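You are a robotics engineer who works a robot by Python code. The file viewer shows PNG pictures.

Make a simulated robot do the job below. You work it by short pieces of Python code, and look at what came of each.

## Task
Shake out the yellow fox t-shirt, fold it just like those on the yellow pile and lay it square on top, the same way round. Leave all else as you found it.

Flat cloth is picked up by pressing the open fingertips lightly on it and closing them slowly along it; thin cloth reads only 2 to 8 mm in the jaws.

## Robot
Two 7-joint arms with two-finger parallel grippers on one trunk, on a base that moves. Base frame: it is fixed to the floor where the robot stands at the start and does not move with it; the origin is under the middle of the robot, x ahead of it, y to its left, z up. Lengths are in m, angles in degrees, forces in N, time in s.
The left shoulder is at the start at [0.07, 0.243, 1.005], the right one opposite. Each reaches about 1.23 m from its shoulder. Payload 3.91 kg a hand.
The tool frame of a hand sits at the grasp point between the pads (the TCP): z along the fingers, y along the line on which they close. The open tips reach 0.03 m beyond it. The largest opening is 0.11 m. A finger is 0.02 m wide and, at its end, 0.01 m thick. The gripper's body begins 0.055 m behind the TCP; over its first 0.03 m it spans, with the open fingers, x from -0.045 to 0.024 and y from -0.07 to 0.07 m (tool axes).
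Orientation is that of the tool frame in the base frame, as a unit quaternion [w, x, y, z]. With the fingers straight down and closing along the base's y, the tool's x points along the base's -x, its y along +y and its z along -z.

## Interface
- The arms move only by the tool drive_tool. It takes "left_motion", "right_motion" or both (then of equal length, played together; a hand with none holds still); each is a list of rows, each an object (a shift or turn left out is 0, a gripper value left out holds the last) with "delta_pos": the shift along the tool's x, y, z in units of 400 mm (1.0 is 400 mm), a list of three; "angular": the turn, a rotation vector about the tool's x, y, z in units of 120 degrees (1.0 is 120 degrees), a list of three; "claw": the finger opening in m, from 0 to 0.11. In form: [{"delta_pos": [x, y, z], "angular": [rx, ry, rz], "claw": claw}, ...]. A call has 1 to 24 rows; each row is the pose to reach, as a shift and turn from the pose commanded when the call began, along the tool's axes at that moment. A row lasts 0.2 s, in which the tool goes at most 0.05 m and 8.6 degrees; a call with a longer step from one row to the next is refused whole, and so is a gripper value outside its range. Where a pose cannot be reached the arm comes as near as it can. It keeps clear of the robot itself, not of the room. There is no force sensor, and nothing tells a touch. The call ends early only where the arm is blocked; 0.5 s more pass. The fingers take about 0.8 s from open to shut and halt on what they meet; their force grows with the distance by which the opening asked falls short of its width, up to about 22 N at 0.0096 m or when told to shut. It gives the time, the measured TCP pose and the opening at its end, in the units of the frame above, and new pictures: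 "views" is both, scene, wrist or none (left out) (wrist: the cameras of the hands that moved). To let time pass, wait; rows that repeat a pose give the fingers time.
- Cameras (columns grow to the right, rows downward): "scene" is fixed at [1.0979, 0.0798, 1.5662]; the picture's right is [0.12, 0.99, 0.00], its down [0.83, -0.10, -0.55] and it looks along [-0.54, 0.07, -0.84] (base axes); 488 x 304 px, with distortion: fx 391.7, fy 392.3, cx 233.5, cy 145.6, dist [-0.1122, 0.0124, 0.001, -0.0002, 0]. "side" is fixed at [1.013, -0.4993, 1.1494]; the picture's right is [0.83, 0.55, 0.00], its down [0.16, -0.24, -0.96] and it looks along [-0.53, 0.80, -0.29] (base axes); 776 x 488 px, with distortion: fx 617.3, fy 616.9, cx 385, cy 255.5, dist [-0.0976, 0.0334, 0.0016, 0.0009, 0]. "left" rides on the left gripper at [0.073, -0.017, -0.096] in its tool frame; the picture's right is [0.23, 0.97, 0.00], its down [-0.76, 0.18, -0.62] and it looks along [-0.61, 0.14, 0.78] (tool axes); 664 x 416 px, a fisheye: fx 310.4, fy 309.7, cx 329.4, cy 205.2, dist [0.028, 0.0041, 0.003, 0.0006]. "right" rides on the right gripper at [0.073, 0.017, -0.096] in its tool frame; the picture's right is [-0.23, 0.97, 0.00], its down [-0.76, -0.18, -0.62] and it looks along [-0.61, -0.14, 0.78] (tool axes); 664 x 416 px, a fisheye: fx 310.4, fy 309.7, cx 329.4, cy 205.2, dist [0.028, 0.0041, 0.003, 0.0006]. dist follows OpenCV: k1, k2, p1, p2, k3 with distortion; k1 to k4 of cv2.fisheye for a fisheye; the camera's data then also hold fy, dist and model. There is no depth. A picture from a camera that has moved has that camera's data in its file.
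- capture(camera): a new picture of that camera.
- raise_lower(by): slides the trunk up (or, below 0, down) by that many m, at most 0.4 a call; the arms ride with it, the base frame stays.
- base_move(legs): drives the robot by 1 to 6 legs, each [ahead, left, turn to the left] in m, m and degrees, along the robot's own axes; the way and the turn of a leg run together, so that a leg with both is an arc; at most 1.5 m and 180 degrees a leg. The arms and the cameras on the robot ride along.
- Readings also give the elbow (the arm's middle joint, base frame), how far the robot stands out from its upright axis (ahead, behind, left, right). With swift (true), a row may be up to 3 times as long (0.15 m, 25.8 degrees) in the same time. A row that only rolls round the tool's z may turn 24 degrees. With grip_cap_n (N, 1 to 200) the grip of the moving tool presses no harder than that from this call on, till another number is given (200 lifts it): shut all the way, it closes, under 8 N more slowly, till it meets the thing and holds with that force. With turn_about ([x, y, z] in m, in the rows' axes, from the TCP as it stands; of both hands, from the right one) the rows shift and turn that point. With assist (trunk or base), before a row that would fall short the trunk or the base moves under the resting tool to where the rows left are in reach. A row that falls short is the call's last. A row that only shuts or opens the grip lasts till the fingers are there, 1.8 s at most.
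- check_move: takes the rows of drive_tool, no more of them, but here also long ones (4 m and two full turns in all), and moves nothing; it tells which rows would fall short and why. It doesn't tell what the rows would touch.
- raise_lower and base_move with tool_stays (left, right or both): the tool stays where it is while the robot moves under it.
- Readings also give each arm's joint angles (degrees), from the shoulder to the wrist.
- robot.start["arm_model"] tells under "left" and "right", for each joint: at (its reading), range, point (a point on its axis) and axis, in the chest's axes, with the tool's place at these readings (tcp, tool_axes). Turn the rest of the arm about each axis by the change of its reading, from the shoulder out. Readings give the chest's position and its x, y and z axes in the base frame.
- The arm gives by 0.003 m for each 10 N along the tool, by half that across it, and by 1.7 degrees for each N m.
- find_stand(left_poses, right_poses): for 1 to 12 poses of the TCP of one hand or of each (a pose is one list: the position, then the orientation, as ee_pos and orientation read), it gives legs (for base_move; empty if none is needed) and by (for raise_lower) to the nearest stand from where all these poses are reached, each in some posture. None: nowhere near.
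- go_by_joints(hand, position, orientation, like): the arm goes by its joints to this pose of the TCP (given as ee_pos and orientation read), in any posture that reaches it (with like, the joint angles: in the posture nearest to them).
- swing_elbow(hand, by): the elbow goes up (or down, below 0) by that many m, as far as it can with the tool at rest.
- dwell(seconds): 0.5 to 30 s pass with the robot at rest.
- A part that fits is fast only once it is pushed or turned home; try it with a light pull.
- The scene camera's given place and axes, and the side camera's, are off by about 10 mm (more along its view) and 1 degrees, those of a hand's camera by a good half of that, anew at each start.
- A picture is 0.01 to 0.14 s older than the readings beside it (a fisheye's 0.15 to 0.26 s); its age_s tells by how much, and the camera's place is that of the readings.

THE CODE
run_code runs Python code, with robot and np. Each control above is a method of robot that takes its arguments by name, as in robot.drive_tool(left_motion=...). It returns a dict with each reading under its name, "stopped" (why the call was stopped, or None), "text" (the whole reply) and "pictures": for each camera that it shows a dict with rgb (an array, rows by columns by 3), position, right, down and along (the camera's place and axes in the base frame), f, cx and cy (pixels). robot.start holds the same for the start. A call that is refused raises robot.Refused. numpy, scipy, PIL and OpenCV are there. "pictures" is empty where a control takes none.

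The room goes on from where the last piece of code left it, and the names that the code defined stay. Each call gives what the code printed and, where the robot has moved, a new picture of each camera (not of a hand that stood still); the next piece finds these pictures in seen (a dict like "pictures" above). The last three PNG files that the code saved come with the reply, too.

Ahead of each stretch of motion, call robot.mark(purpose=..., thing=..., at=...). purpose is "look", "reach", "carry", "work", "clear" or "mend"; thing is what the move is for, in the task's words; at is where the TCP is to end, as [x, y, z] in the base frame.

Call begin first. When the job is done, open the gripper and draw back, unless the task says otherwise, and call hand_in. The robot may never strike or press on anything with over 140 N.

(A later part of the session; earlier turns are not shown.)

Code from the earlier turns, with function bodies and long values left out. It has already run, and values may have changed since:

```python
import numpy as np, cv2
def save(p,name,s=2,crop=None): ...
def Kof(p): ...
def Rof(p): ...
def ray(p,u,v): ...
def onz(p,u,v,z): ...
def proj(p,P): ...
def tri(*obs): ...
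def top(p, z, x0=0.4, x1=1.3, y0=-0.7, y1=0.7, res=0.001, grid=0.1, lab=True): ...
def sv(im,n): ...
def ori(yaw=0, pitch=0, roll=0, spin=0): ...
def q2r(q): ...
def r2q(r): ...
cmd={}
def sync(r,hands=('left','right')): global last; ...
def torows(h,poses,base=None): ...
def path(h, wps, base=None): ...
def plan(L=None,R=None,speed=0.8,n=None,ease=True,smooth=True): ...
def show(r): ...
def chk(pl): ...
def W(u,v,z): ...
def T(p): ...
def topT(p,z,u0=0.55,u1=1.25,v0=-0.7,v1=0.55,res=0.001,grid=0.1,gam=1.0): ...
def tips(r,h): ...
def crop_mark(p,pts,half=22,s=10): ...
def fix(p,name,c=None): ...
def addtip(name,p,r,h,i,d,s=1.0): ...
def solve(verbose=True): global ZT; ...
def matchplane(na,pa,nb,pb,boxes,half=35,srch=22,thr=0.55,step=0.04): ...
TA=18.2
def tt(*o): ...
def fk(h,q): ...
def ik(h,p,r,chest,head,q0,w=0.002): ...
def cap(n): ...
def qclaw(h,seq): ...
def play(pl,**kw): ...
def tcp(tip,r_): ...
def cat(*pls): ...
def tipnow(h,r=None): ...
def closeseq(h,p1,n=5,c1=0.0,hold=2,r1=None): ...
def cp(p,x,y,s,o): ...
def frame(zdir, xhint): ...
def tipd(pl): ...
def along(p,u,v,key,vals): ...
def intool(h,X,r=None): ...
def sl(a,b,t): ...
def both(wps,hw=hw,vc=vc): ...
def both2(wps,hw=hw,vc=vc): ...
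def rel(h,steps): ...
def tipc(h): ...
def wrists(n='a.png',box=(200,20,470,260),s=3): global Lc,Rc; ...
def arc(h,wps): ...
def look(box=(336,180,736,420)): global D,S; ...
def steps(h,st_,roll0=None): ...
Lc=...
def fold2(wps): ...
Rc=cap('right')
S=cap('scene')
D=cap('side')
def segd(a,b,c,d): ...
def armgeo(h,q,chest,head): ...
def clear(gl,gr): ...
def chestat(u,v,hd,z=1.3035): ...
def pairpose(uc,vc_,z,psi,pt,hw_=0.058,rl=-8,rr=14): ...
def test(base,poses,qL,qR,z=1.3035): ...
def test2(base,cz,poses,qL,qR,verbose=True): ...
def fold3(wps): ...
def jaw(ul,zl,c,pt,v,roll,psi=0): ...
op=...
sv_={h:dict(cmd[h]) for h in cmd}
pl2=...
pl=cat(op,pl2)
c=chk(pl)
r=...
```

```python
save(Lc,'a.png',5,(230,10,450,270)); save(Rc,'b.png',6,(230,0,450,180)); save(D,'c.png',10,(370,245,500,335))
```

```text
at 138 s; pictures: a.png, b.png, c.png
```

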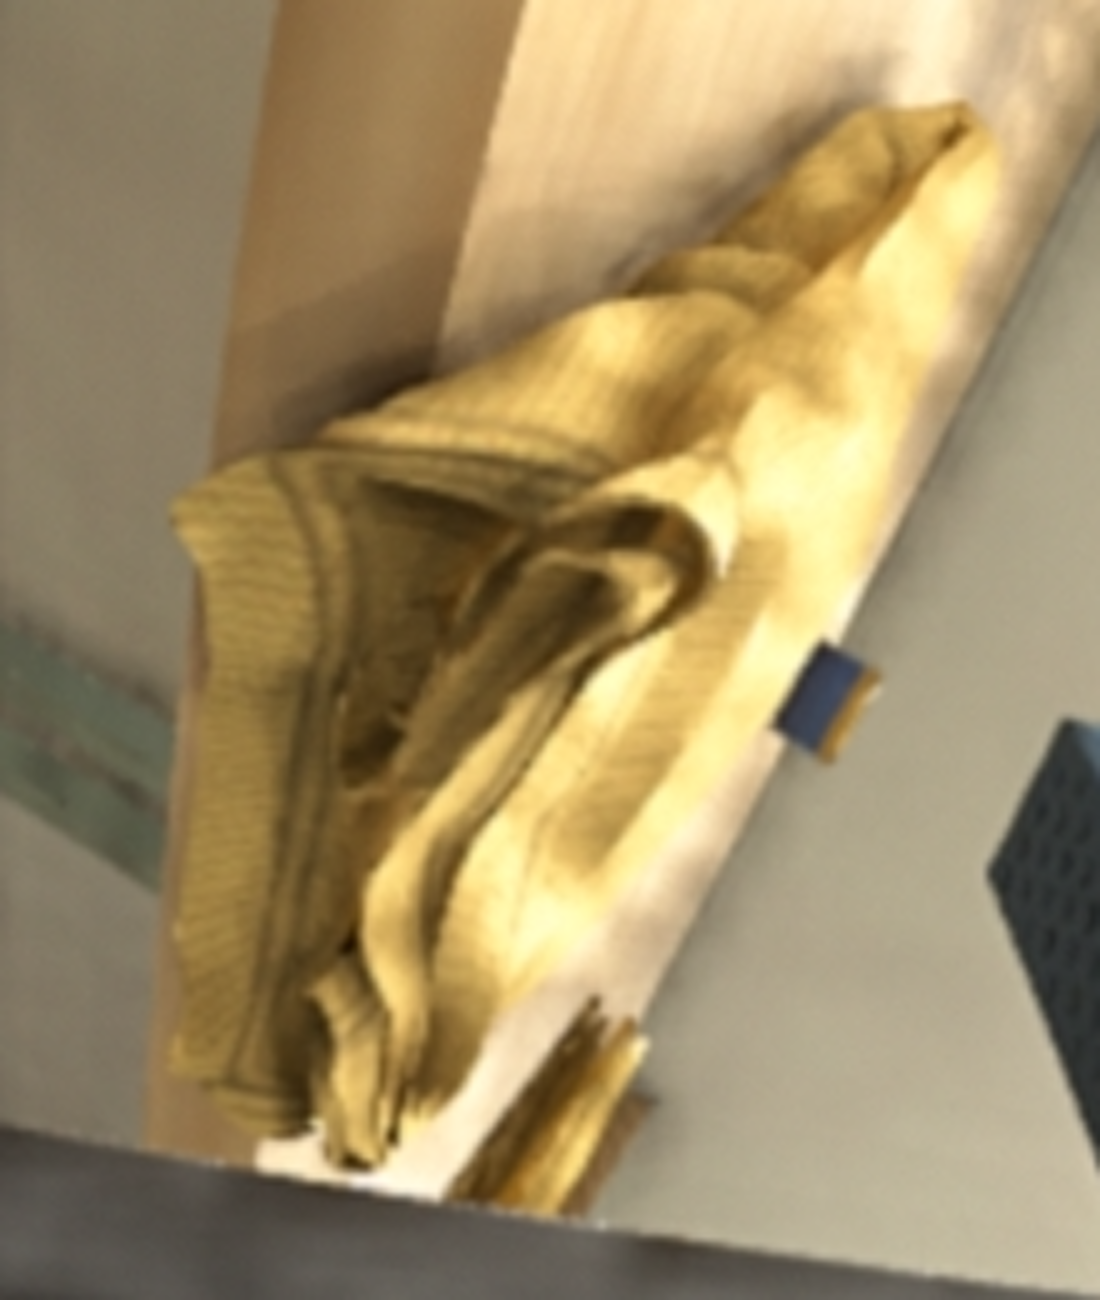

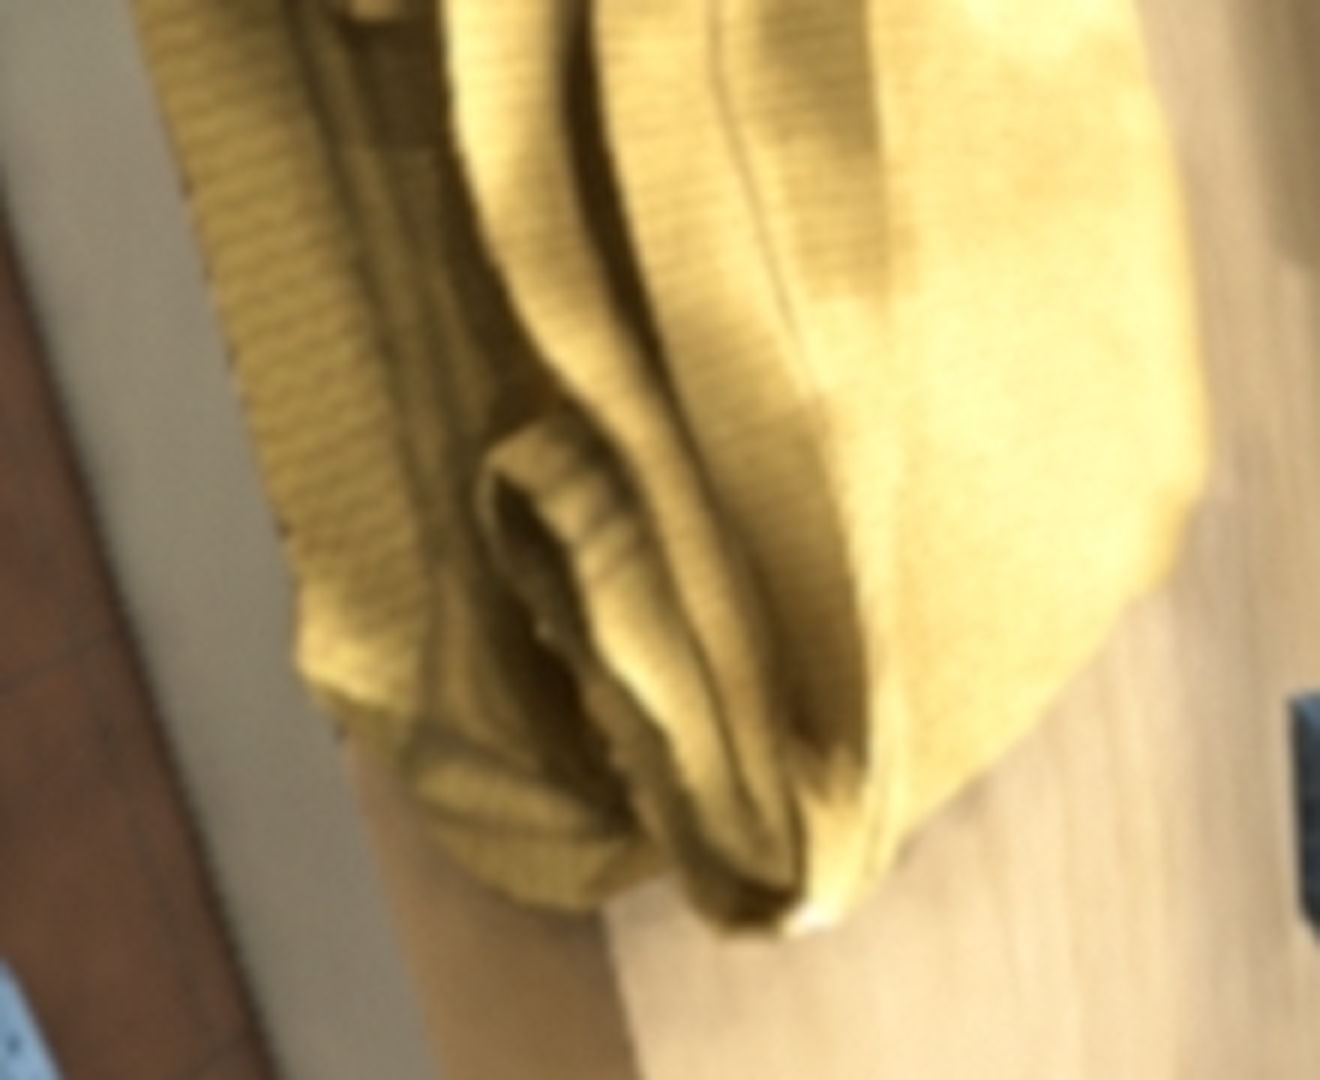

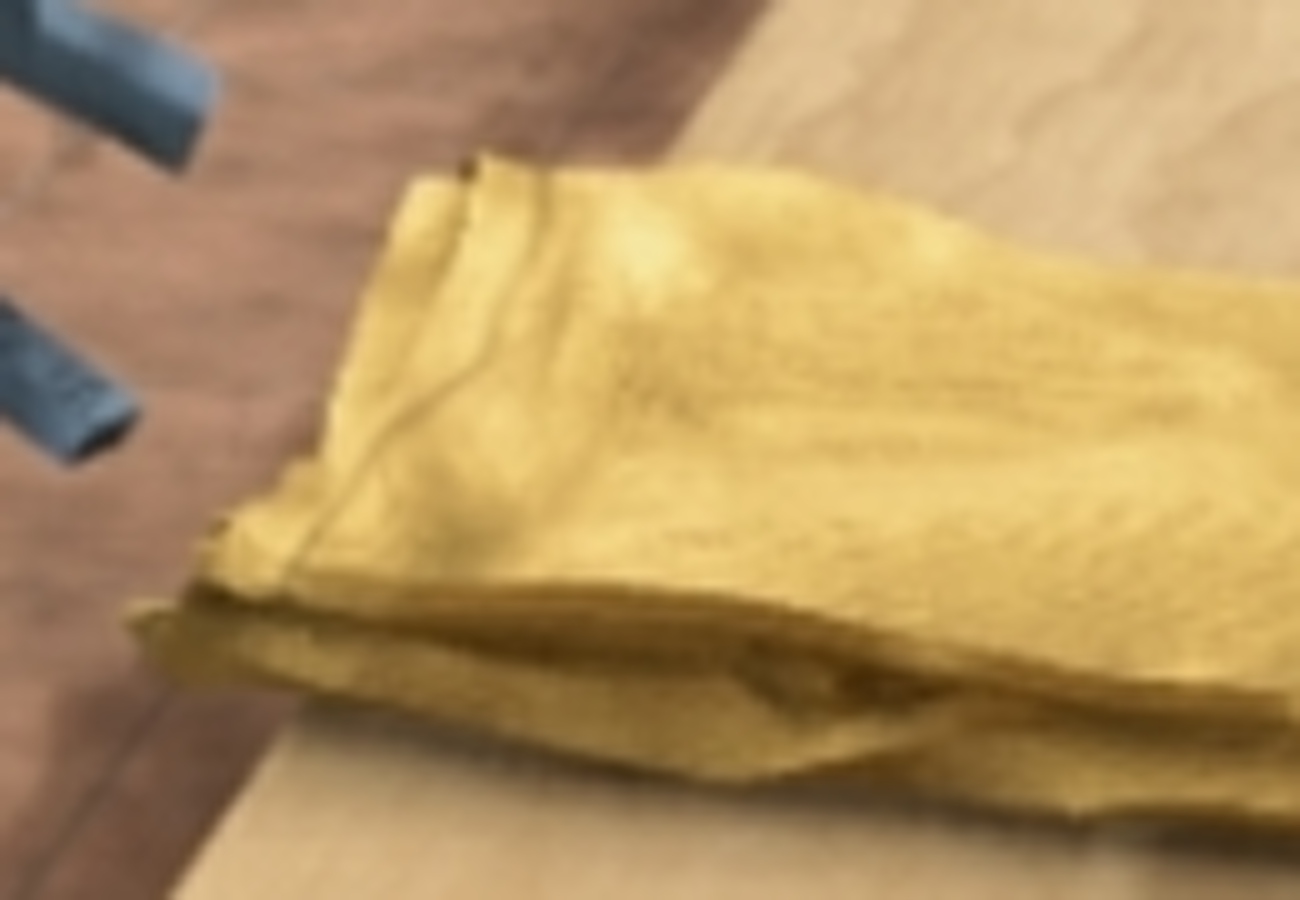

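```python
l=lambda x,y:cp(Lc,x,y,5,(230,10)); rr_=lambda x,y:cp(Rc,x,y,6,(230,0)); d=lambda x,y:cp(D,x,y,10,(370,245))
print('R neck',tt(l(170,1060),rr_(298,660),d(125,615)))
print('R hem corner',tt(l(360,1165),rr_(760,935),d(205,590)))
print('R shoulder outer',tt(l(285,1135),rr_(560,908)))
print('R flap end',tt(l(310,990),rr_(480,490)))
print('L hem top',tt(l(730,540),d(485,158)))
print('L hem inner',tt(l(660,600),d(412,182)))
# left neck tip: on the old ray
X=np.array([T(onz(*l(170,510),z)) for z in (0.78,0.785,0.79)]);print(X.round(3))
print('edge L',[T(onz(*l(x,y),0.80)).round(3) for x,y in ((520,20),(440,350))],'edge R',[T(onz(*rr_(x,y),0.80)).round(3) for x,y in ((605,920),(640,1070))])
print('edge D',[T(onz(*d(x,y),0.80)).round(3) for x,y in ((170,895),(290,720),(760,10))])
print('cloth meets edge L',T(onz(*l(435,375),0.80)).round(3),'R',T(onz(*rr_(603,905),0.80)).round(3))
sv(topT(S,0.83,0.55,0.83,-0.04,0.24,0.0003,0.02),'a.png')
```

```text
R neck (array([0.577, 0.061, 0.797]), [0.0009, 0.0002, 0.0007])
R hem corner (array([0.601, 0.02 , 0.823]), [0.003, 0.0015, 0.0038])
R shoulder outer (array([0.592, 0.03 , 0.811]), [0.003, 0.003])
R flap end (array([0.595, 0.07 , 0.809]), [0.0013, 0.0013])
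L hem top (array([0.607, 0.173, 0.84 ]), [0.0012, 0.0012])
L hem inner (array([0.596, 0.168, 0.837]), [0.002, 0.002])
[[0.59  0.151 0.78 ]
 [0.583 0.158 0.785]
 [0.576 0.165 0.79 ]]
edge L [array([0.611, 0.217, 0.8  ]), array([0.612, 0.175, 0.8  ])] edge R [array([0.61, 0.02, 0.8 ]), array([0.609, 0.002, 0.8  ])]
edge D [array([ 0.611, -0.043,  0.8  ]), array([0.612, 0.021, 0.8  ]), array([0.612, 0.41 , 0.8  ])]
cloth meets edge L [0.613 0.171 0.8  ] R [0.61  0.022 0.8  ]
at 138 s; pictures: a.png
```

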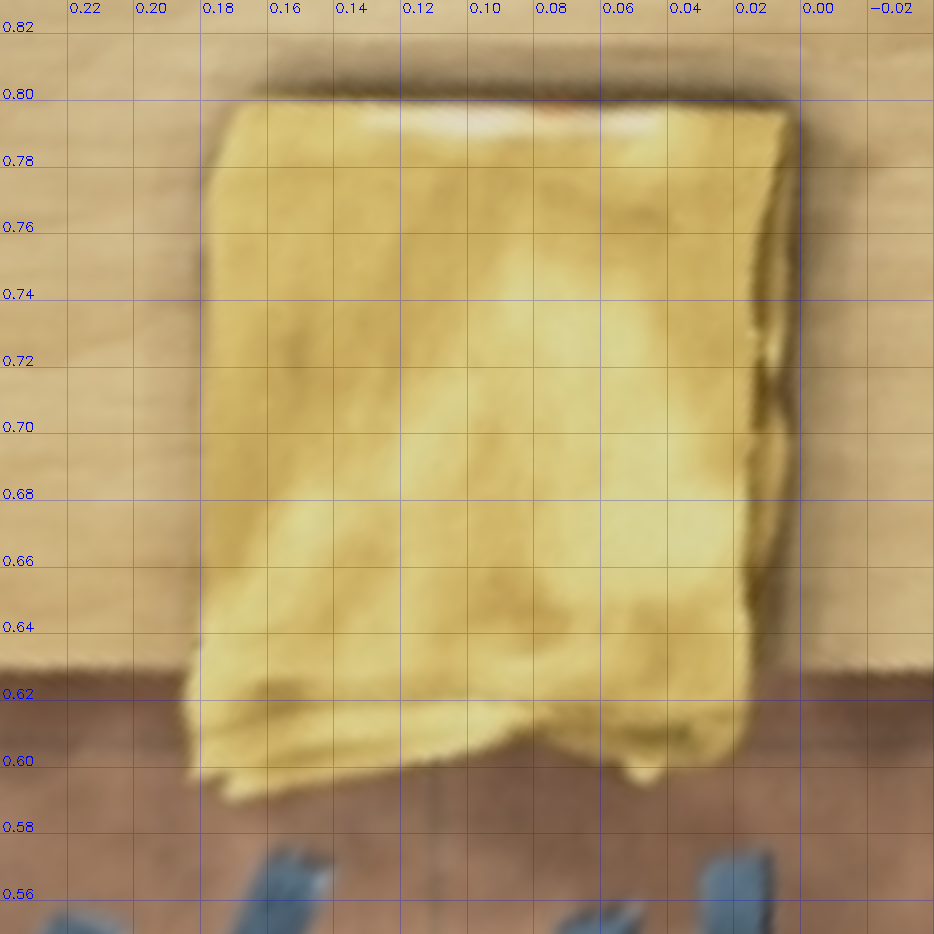

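```python
robot.mark(purpose='reach',thing='collar end of the folded t-shirt',at=list(map(float,jaw(0.621,0.8135,0.062,63,0.159,-14)[0])))
pl=plan(L=[jaw(0.570,0.770,0.11,63,0.168,-14),jaw(0.600,0.772,0.11,63,0.162,-14),jaw(0.604,0.795,0.09,63,0.162,-14),jaw(0.606,0.8135,0.068,63,0.162,-14),jaw(0.621,0.8135,0.062,63,0.159,-14)],
        R=[jaw(0.570,0.776,0.11,63,0.039,8),jaw(0.600,0.778,0.11,63,0.042,8),jaw(0.604,0.797,0.09,63,0.042,8),jaw(0.606,0.8135,0.068,63,0.042,8),jaw(0.621,0.8135,0.062,63,0.043,8)],n=10)
for h in pl:
    out=[]
    for p,g,c_ in qclaw(h,pl[h]):
        t=T(p+g.apply([0,0,0.03])); th=np.radians(63); out.append((round(t[0]-c_/2*np.cos(th),3),round(t[2]-c_/2*np.sin(th),3),round(c_,3)))
    print(h,[tuple(map(float,o)) for o in out])
c=chk(pl)
```

```text
left [(0.548, 0.783, 0.105), (0.559, 0.775, 0.105), (0.57, 0.77, 0.11), (0.586, 0.77, 0.11), (0.599, 0.772, 0.11), (0.602, 0.782, 0.1), (0.604, 0.798, 0.087), (0.605, 0.81, 0.073), (0.613, 0.815, 0.062), (0.621, 0.814, 0.062)]
right [(0.548, 0.785, 0.105), (0.559, 0.78, 0.105), (0.57, 0.776, 0.11), (0.586, 0.776, 0.11), (0.599, 0.778, 0.11), (0.602, 0.787, 0.1), (0.604, 0.8, 0.087), (0.605, 0.811, 0.073), (0.613, 0.815, 0.062), (0.621, 0.814, 0.062)]
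10 rows: every row is in reach
at 138 s; pictures: scene, side
```

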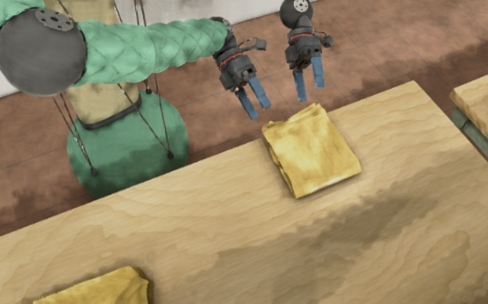

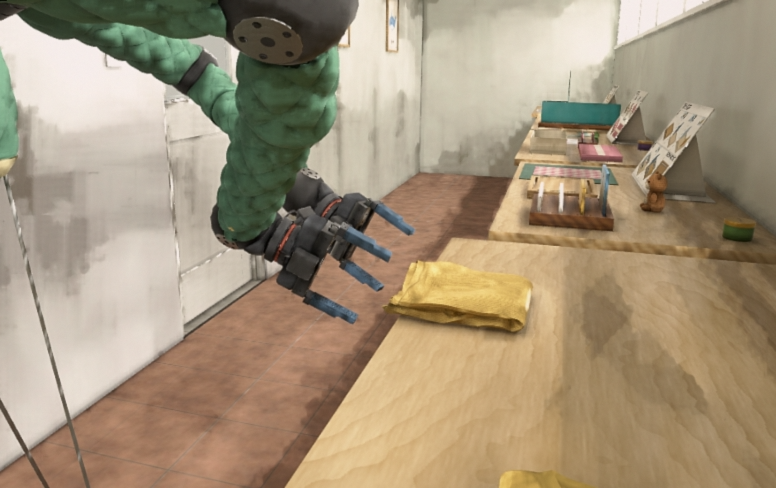

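```python
c0=0.105
pl=plan(L=[jaw(0.570,0.771,c0,63,0.168,-14),jaw(0.599,0.772,c0,63,0.162,-14),jaw(0.603,0.795,c0,63,0.162,-14),jaw(0.605,0.8135,c0,63,0.162,-14),jaw(0.621,0.8135,c0,63,0.159,-14)],
        R=[jaw(0.570,0.777,c0,63,0.039,8),jaw(0.599,0.778,c0,63,0.042,8),jaw(0.603,0.797,c0,63,0.042,8),jaw(0.605,0.8135,c0,63,0.042,8),jaw(0.621,0.8135,c0,63,0.043,8)],n=11)
for h in pl:
    out=[]
    for p,g,c_ in qclaw(h,pl[h]):
        t=T(p+g.apply([0,0,0.03])); th=np.radians(63); out.append((round(t[0]-c_/2*np.cos(th),3),round(t[2]-c_/2*np.sin(th),3),round(c_,3)))
    print(h,[tuple(map(float,o)) for o in out])
c=chk(pl)
if 'every row' in c['text']:
    r=play(pl); 
    S=cap('scene');D=cap('side');sv(topT(S,0.83,0.52,0.83,-0.04,0.26,0.0004,0.02),'a.png');save(D,'b.png',6,(330,200,550,345)); wrists('c.png',(130,0,530,270),2)
```

```text
left [(0.547, 0.783, 0.105), (0.557, 0.775, 0.105), (0.568, 0.771, 0.105), (0.58, 0.771, 0.105), (0.594, 0.772, 0.105), (0.6, 0.773, 0.105), (0.602, 0.787, 0.105), (0.604, 0.801, 0.105), (0.605, 0.813, 0.105), (0.614, 0.814, 0.105), (0.621, 0.814, 0.105)]
right [(0.547, 0.785, 0.105), (0.557, 0.78, 0.105), (0.568, 0.777, 0.105), (0.58, 0.777, 0.105), (0.594, 0.778, 0.105), (0.6, 0.779, 0.105), (0.602, 0.79, 0.105), (0.604, 0.802, 0.105), (0.605, 0.813, 0.105), (0.614, 0.814, 0.105), (0.621, 0.814, 0.105)]
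11 rows: every row is in reach
t 140.7 stopped None
  left [0.535, 0.3506, 0.8752] [0.387, 0.547, 0.649, 0.36] open 0.1056 q [35.6, 69.7, -67.7, 117.2, -5.0, -23.3, -9.4] elbow [-0.0897, 0.4713, 1.1344]
  right [0.5768, 0.2284, 0.8739] [0.256, 0.47, 0.711, 0.457] open 0.1051 q [86.1, -2.2, -125.3, 101.7, -160.2, 90.4, 42.5] elbow [0.6964, -0.1649, 1.2457]
at 141 s; pictures: scene, right, left, side, a.png, b.png, c.png
```

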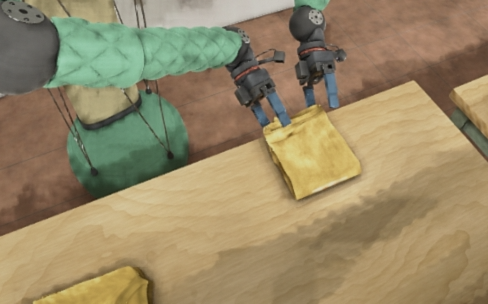

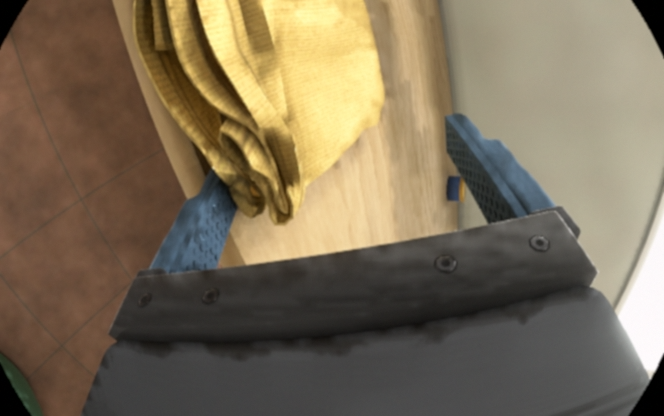

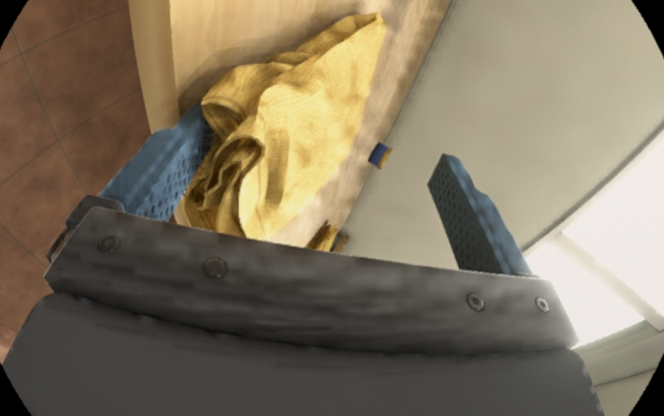

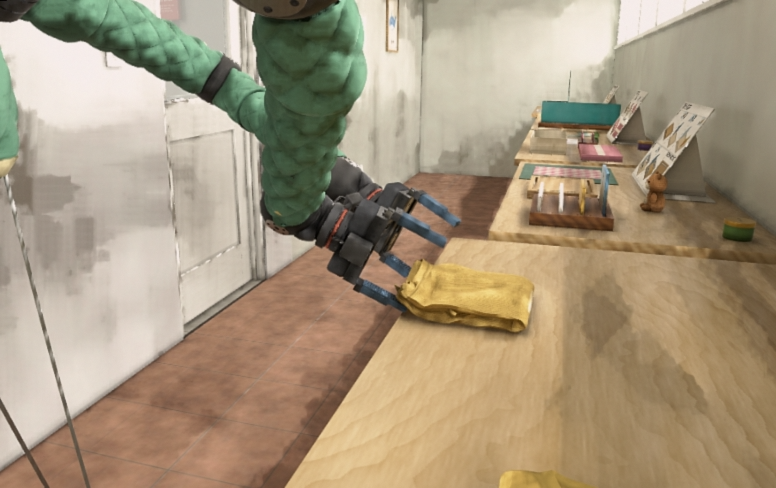

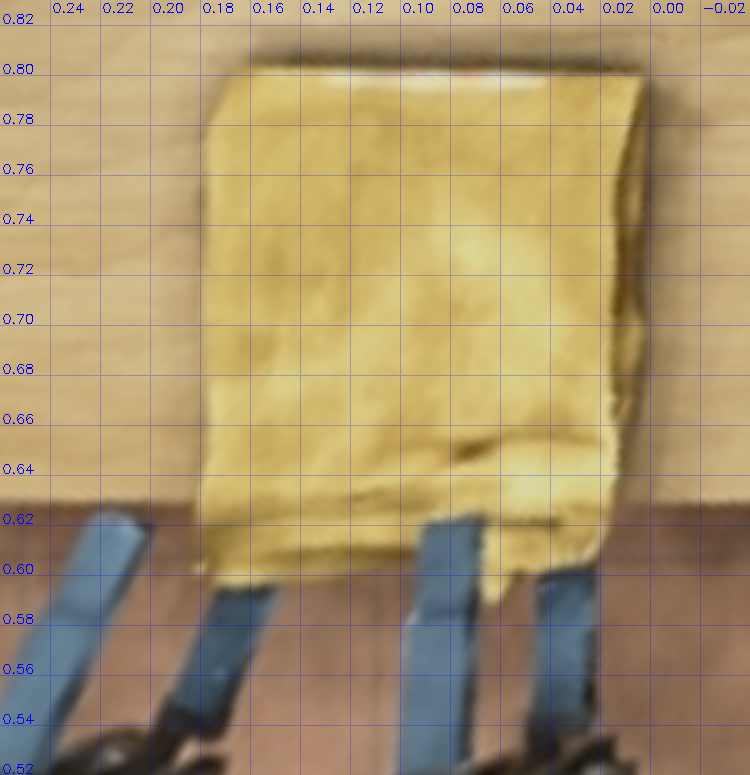

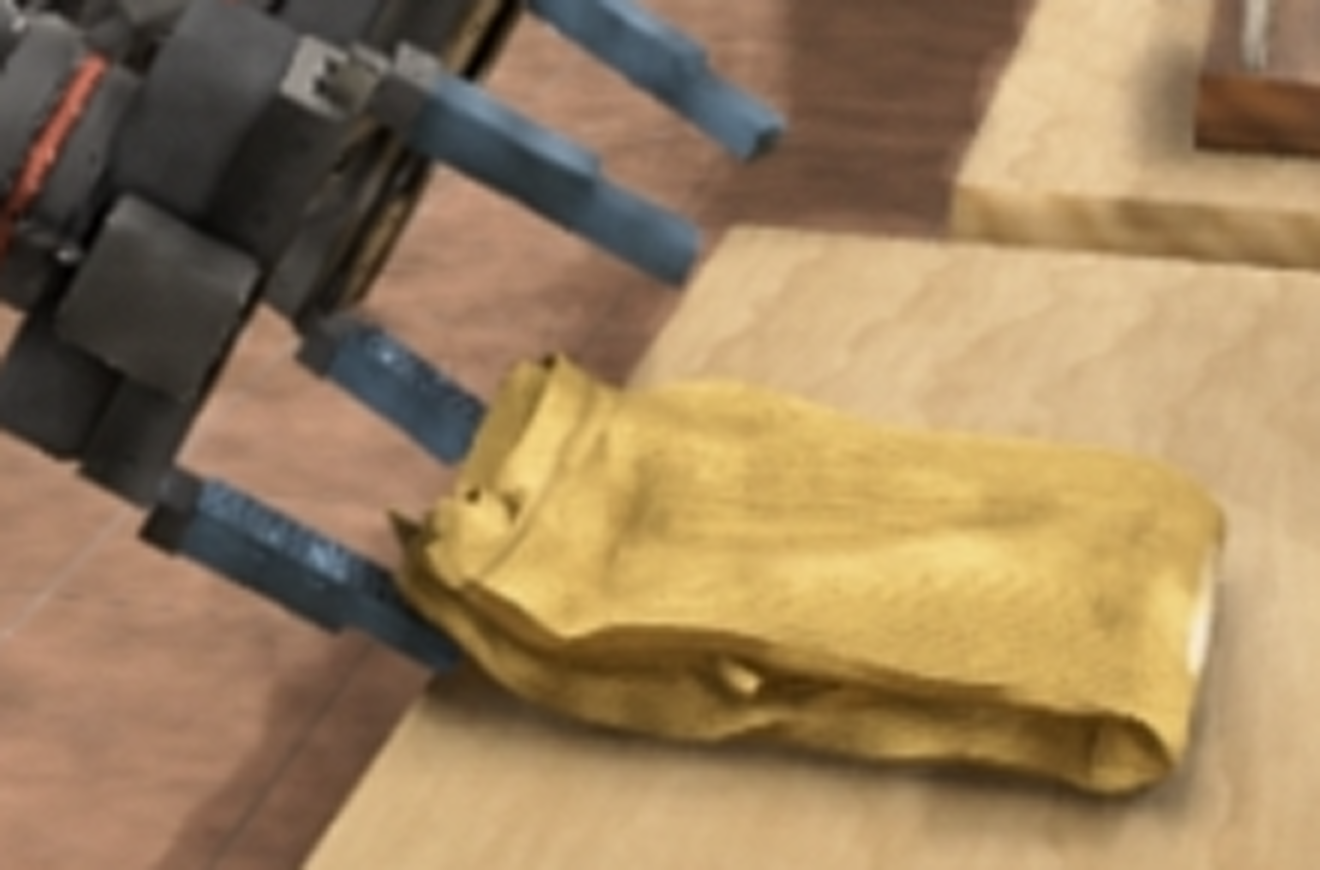

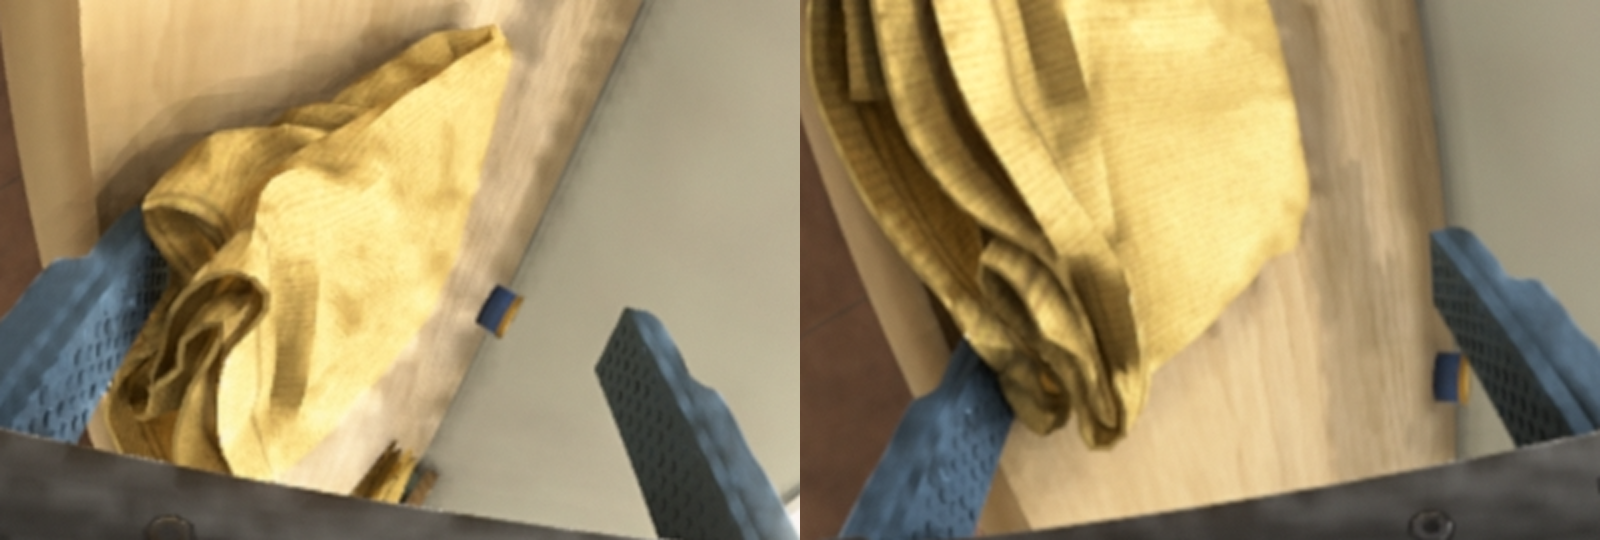

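```python
cs=[0.088,0.070,0.053,0.038,0.024,0.012,0.0,0.0,0.0]
ca=[0.095,0.079,0.061,0.045,0.030,0.018,0.010,0.008,0.008]
pl={}
for h,v,ro in (('left',0.159,-14),('right',0.043,8)):
    s=[]
    for i,(c1,c2) in enumerate(zip(cs,ca)):
        p,g,_=jaw(0.621+0.003*min(1,i/5),0.8135+0.005*min(1,i/5),c2,63,v,ro); s.append((p,g,c1))
    pl[h]=s
c=chk(pl)
if 'every row' in c['text']:
    r=play(pl); print(tipnow('left'),tipnow('right'))
    S=cap('scene');D=cap('side');sv(topT(S,0.83,0.52,0.83,-0.04,0.26,0.0004,0.02),'a.png');save(D,'b.png',6,(330,200,550,345)); wrists('c.png',(200,0,470,270),3)
```

```text
9 rows: every row is in reach
t 142.7 stopped None
  left [0.5187, 0.3466, 0.8355] [0.388, 0.546, 0.65, 0.36] open 0.0072 q [29.8, 68.9, -65.4, 115.7, -12.9, -21.8, -4.3] elbow [-0.1016, 0.458, 1.1157]
  right [0.5593, 0.2231, 0.8354] [0.255, 0.47, 0.71, 0.458] open 0.007 q [83.2, -3.8, -127.4, 100.0, -162.0, 91.2, 44.6] elbow [0.6846, -0.1533, 1.2164]
[0.627  0.1601 0.8223] [0.6274 0.0415 0.8219]
at 143 s; pictures: scene, right, left, side, a.png, b.png, c.png
```

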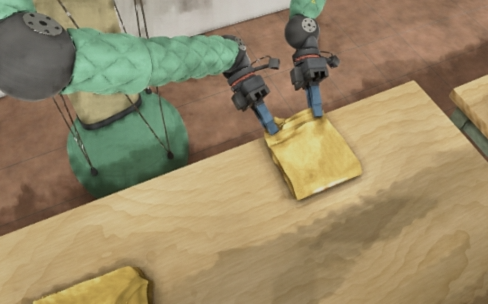

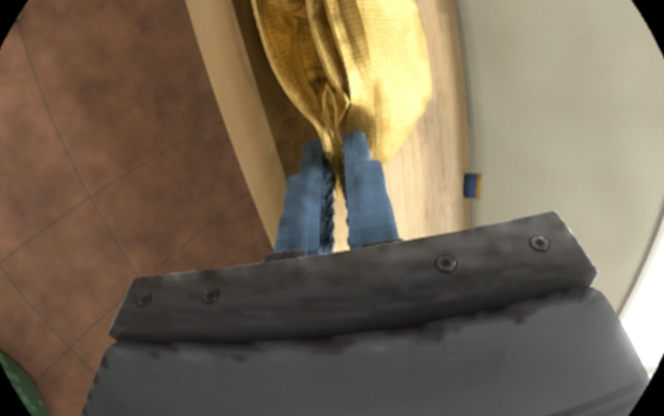

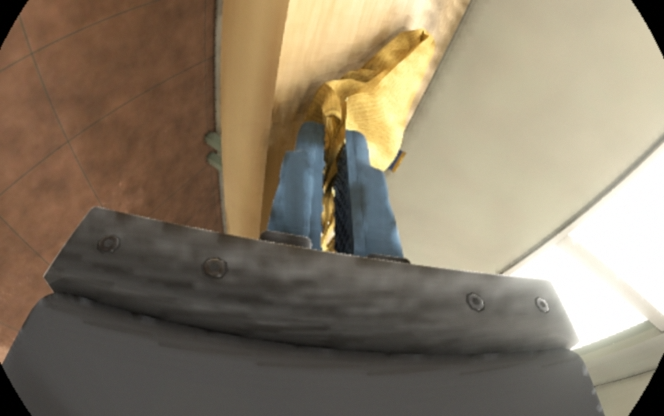

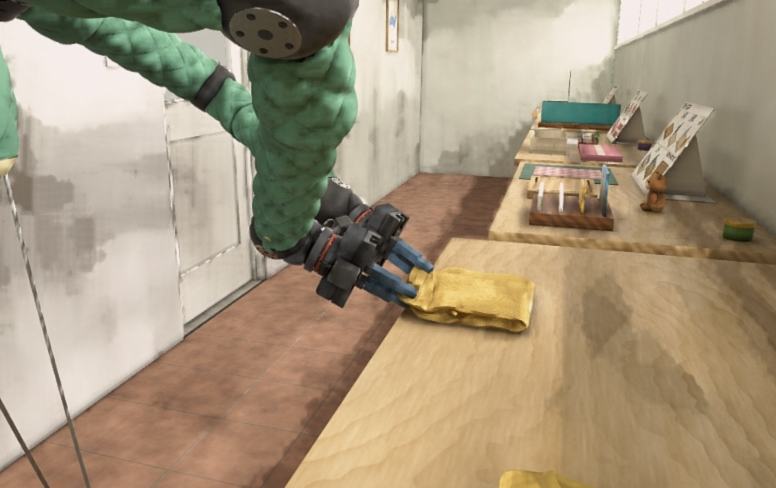

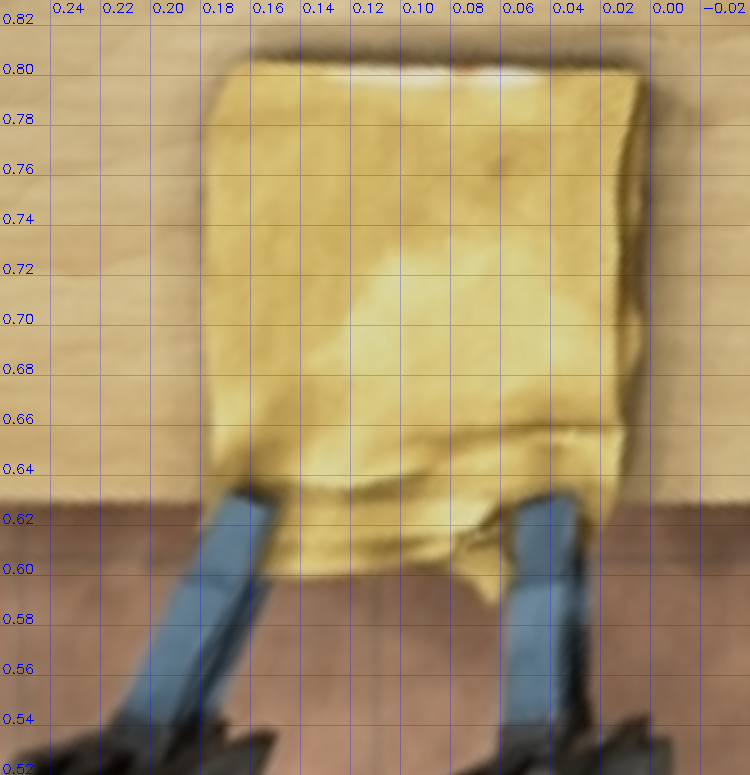

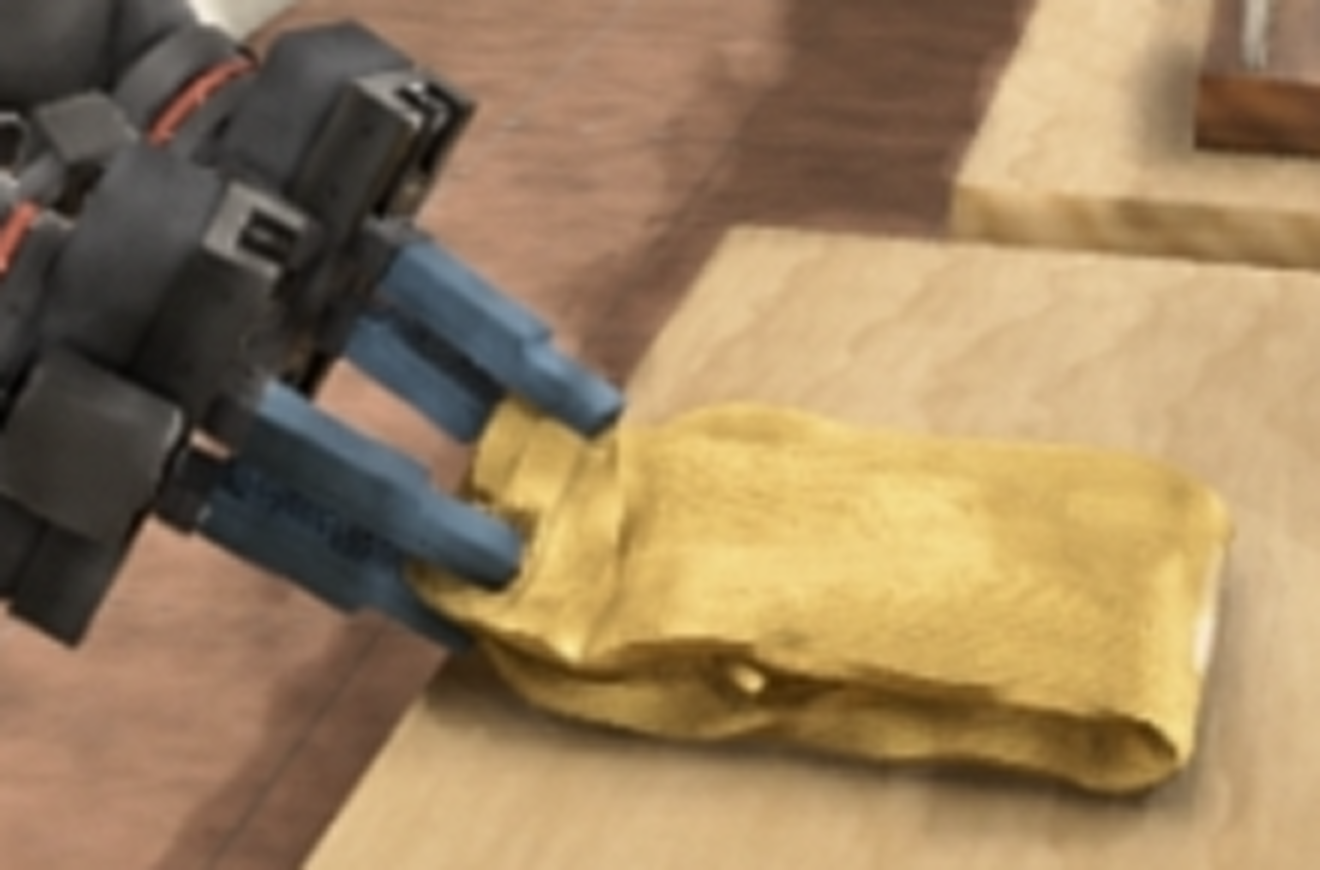

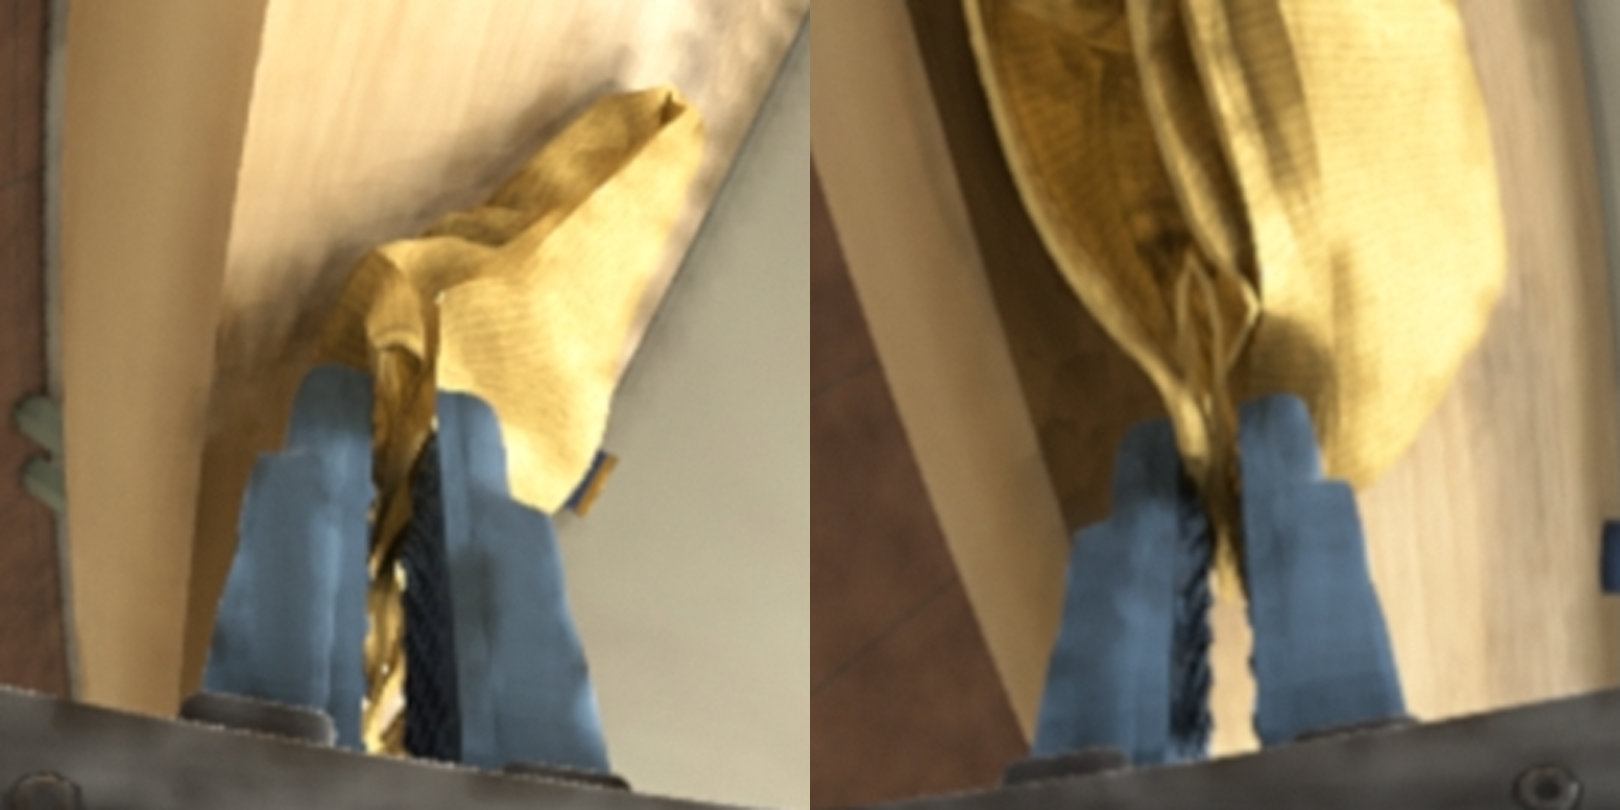

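```python
def pw(wps,rl=-14,rr=8,hw_=0.058):
    L=[];R=[]
    for w in wps:
        (pL,gL_),(pR,gR_)=pairpose(*w[:5],hw_,rl,rr); L.append((pL,gL_,0.0)); R.append((pR,gR_,0.0))
    return dict(L=L,R=R)
wps=[(0.636,0.101,0.865,0,56),(0.660,0.101,0.915,0,44),(0.700,0.100,0.962,0,30),(0.752,0.095,1.000,0,15),(0.790,0.060,1.045,6,4),(0.812,-0.03,1.065,20,0),(0.828,-0.13,1.065,34,0)]
pl=plan(**pw(wps),speed=0.7)
print(min(tipd(pl)),max(tipd(pl)))
c=chk(pl)
robot.mark(purpose='carry',thing='folded yellow fox t-shirt to the yellow pile',at=list(map(float,pairpose(0.879,-0.375,0.865,87.5,-48)[0][0])))
if 'every row' in c['text']:
    r=play(pl); print(tipnow('left'),tipnow('right'))
```

```text
0.116 0.116
18 rows: every row is in reach
t 147.6 stopped None
  left [0.7742, 0.1756, 1.094] [0.118, 0.322, 0.939, -0.038] open 0.0069 q [80.1, 35.7, -78.1, 97.5, 83.3, -82.6, -5.5] elbow [0.2855, 0.4344, 1.2333]
  right [0.8793, 0.0957, 1.0946] [-0.068, 0.324, 0.943, 0.022] open 0.0073 q [91.8, 27.4, -94.0, 82.3, -81.4, 82.5, -59.8] elbow [0.7892, -0.4193, 1.3162]
  off right [ 0.003  -0.0013 -0.0001] 0.3
[ 0.7945 -0.081   1.0649] [ 0.8628 -0.1802  1.0649]
at 148 s; pictures: scene, right, left, side
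```

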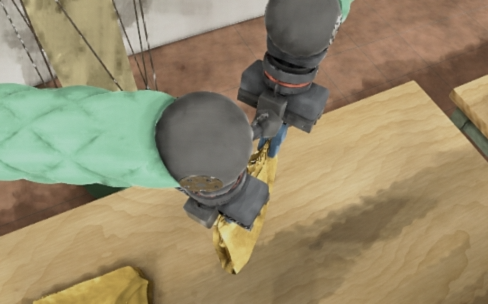

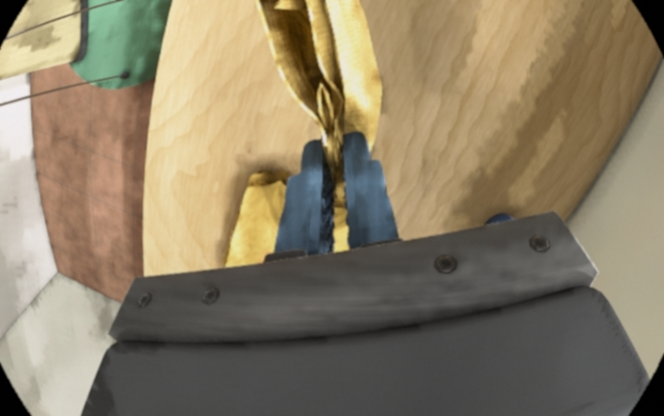

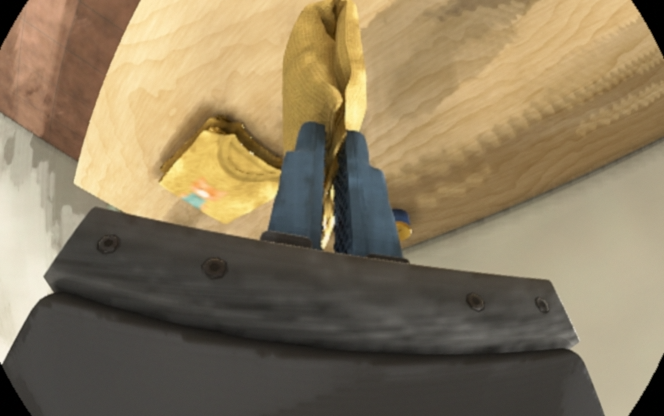

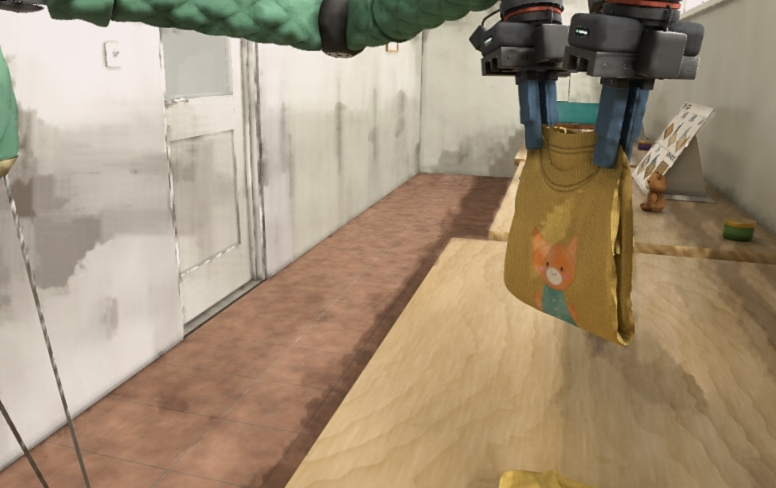

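```python
Lc=cap('left');Rc=cap('right');S=cap('scene');D=cap('side')
PL3=Lc
save(D,'a.png',4,(470,100,670,360)); save(Lc,'b.png',8,(150,105,300,235))
sv(np.hstack([topT(p,0.835,0.74,1.02,-0.60,-0.28,0.0005,0.05) for p in (Lc,S)]),'c.png')
```

```text
at 149 s; pictures: a.png, b.png, c.png
```

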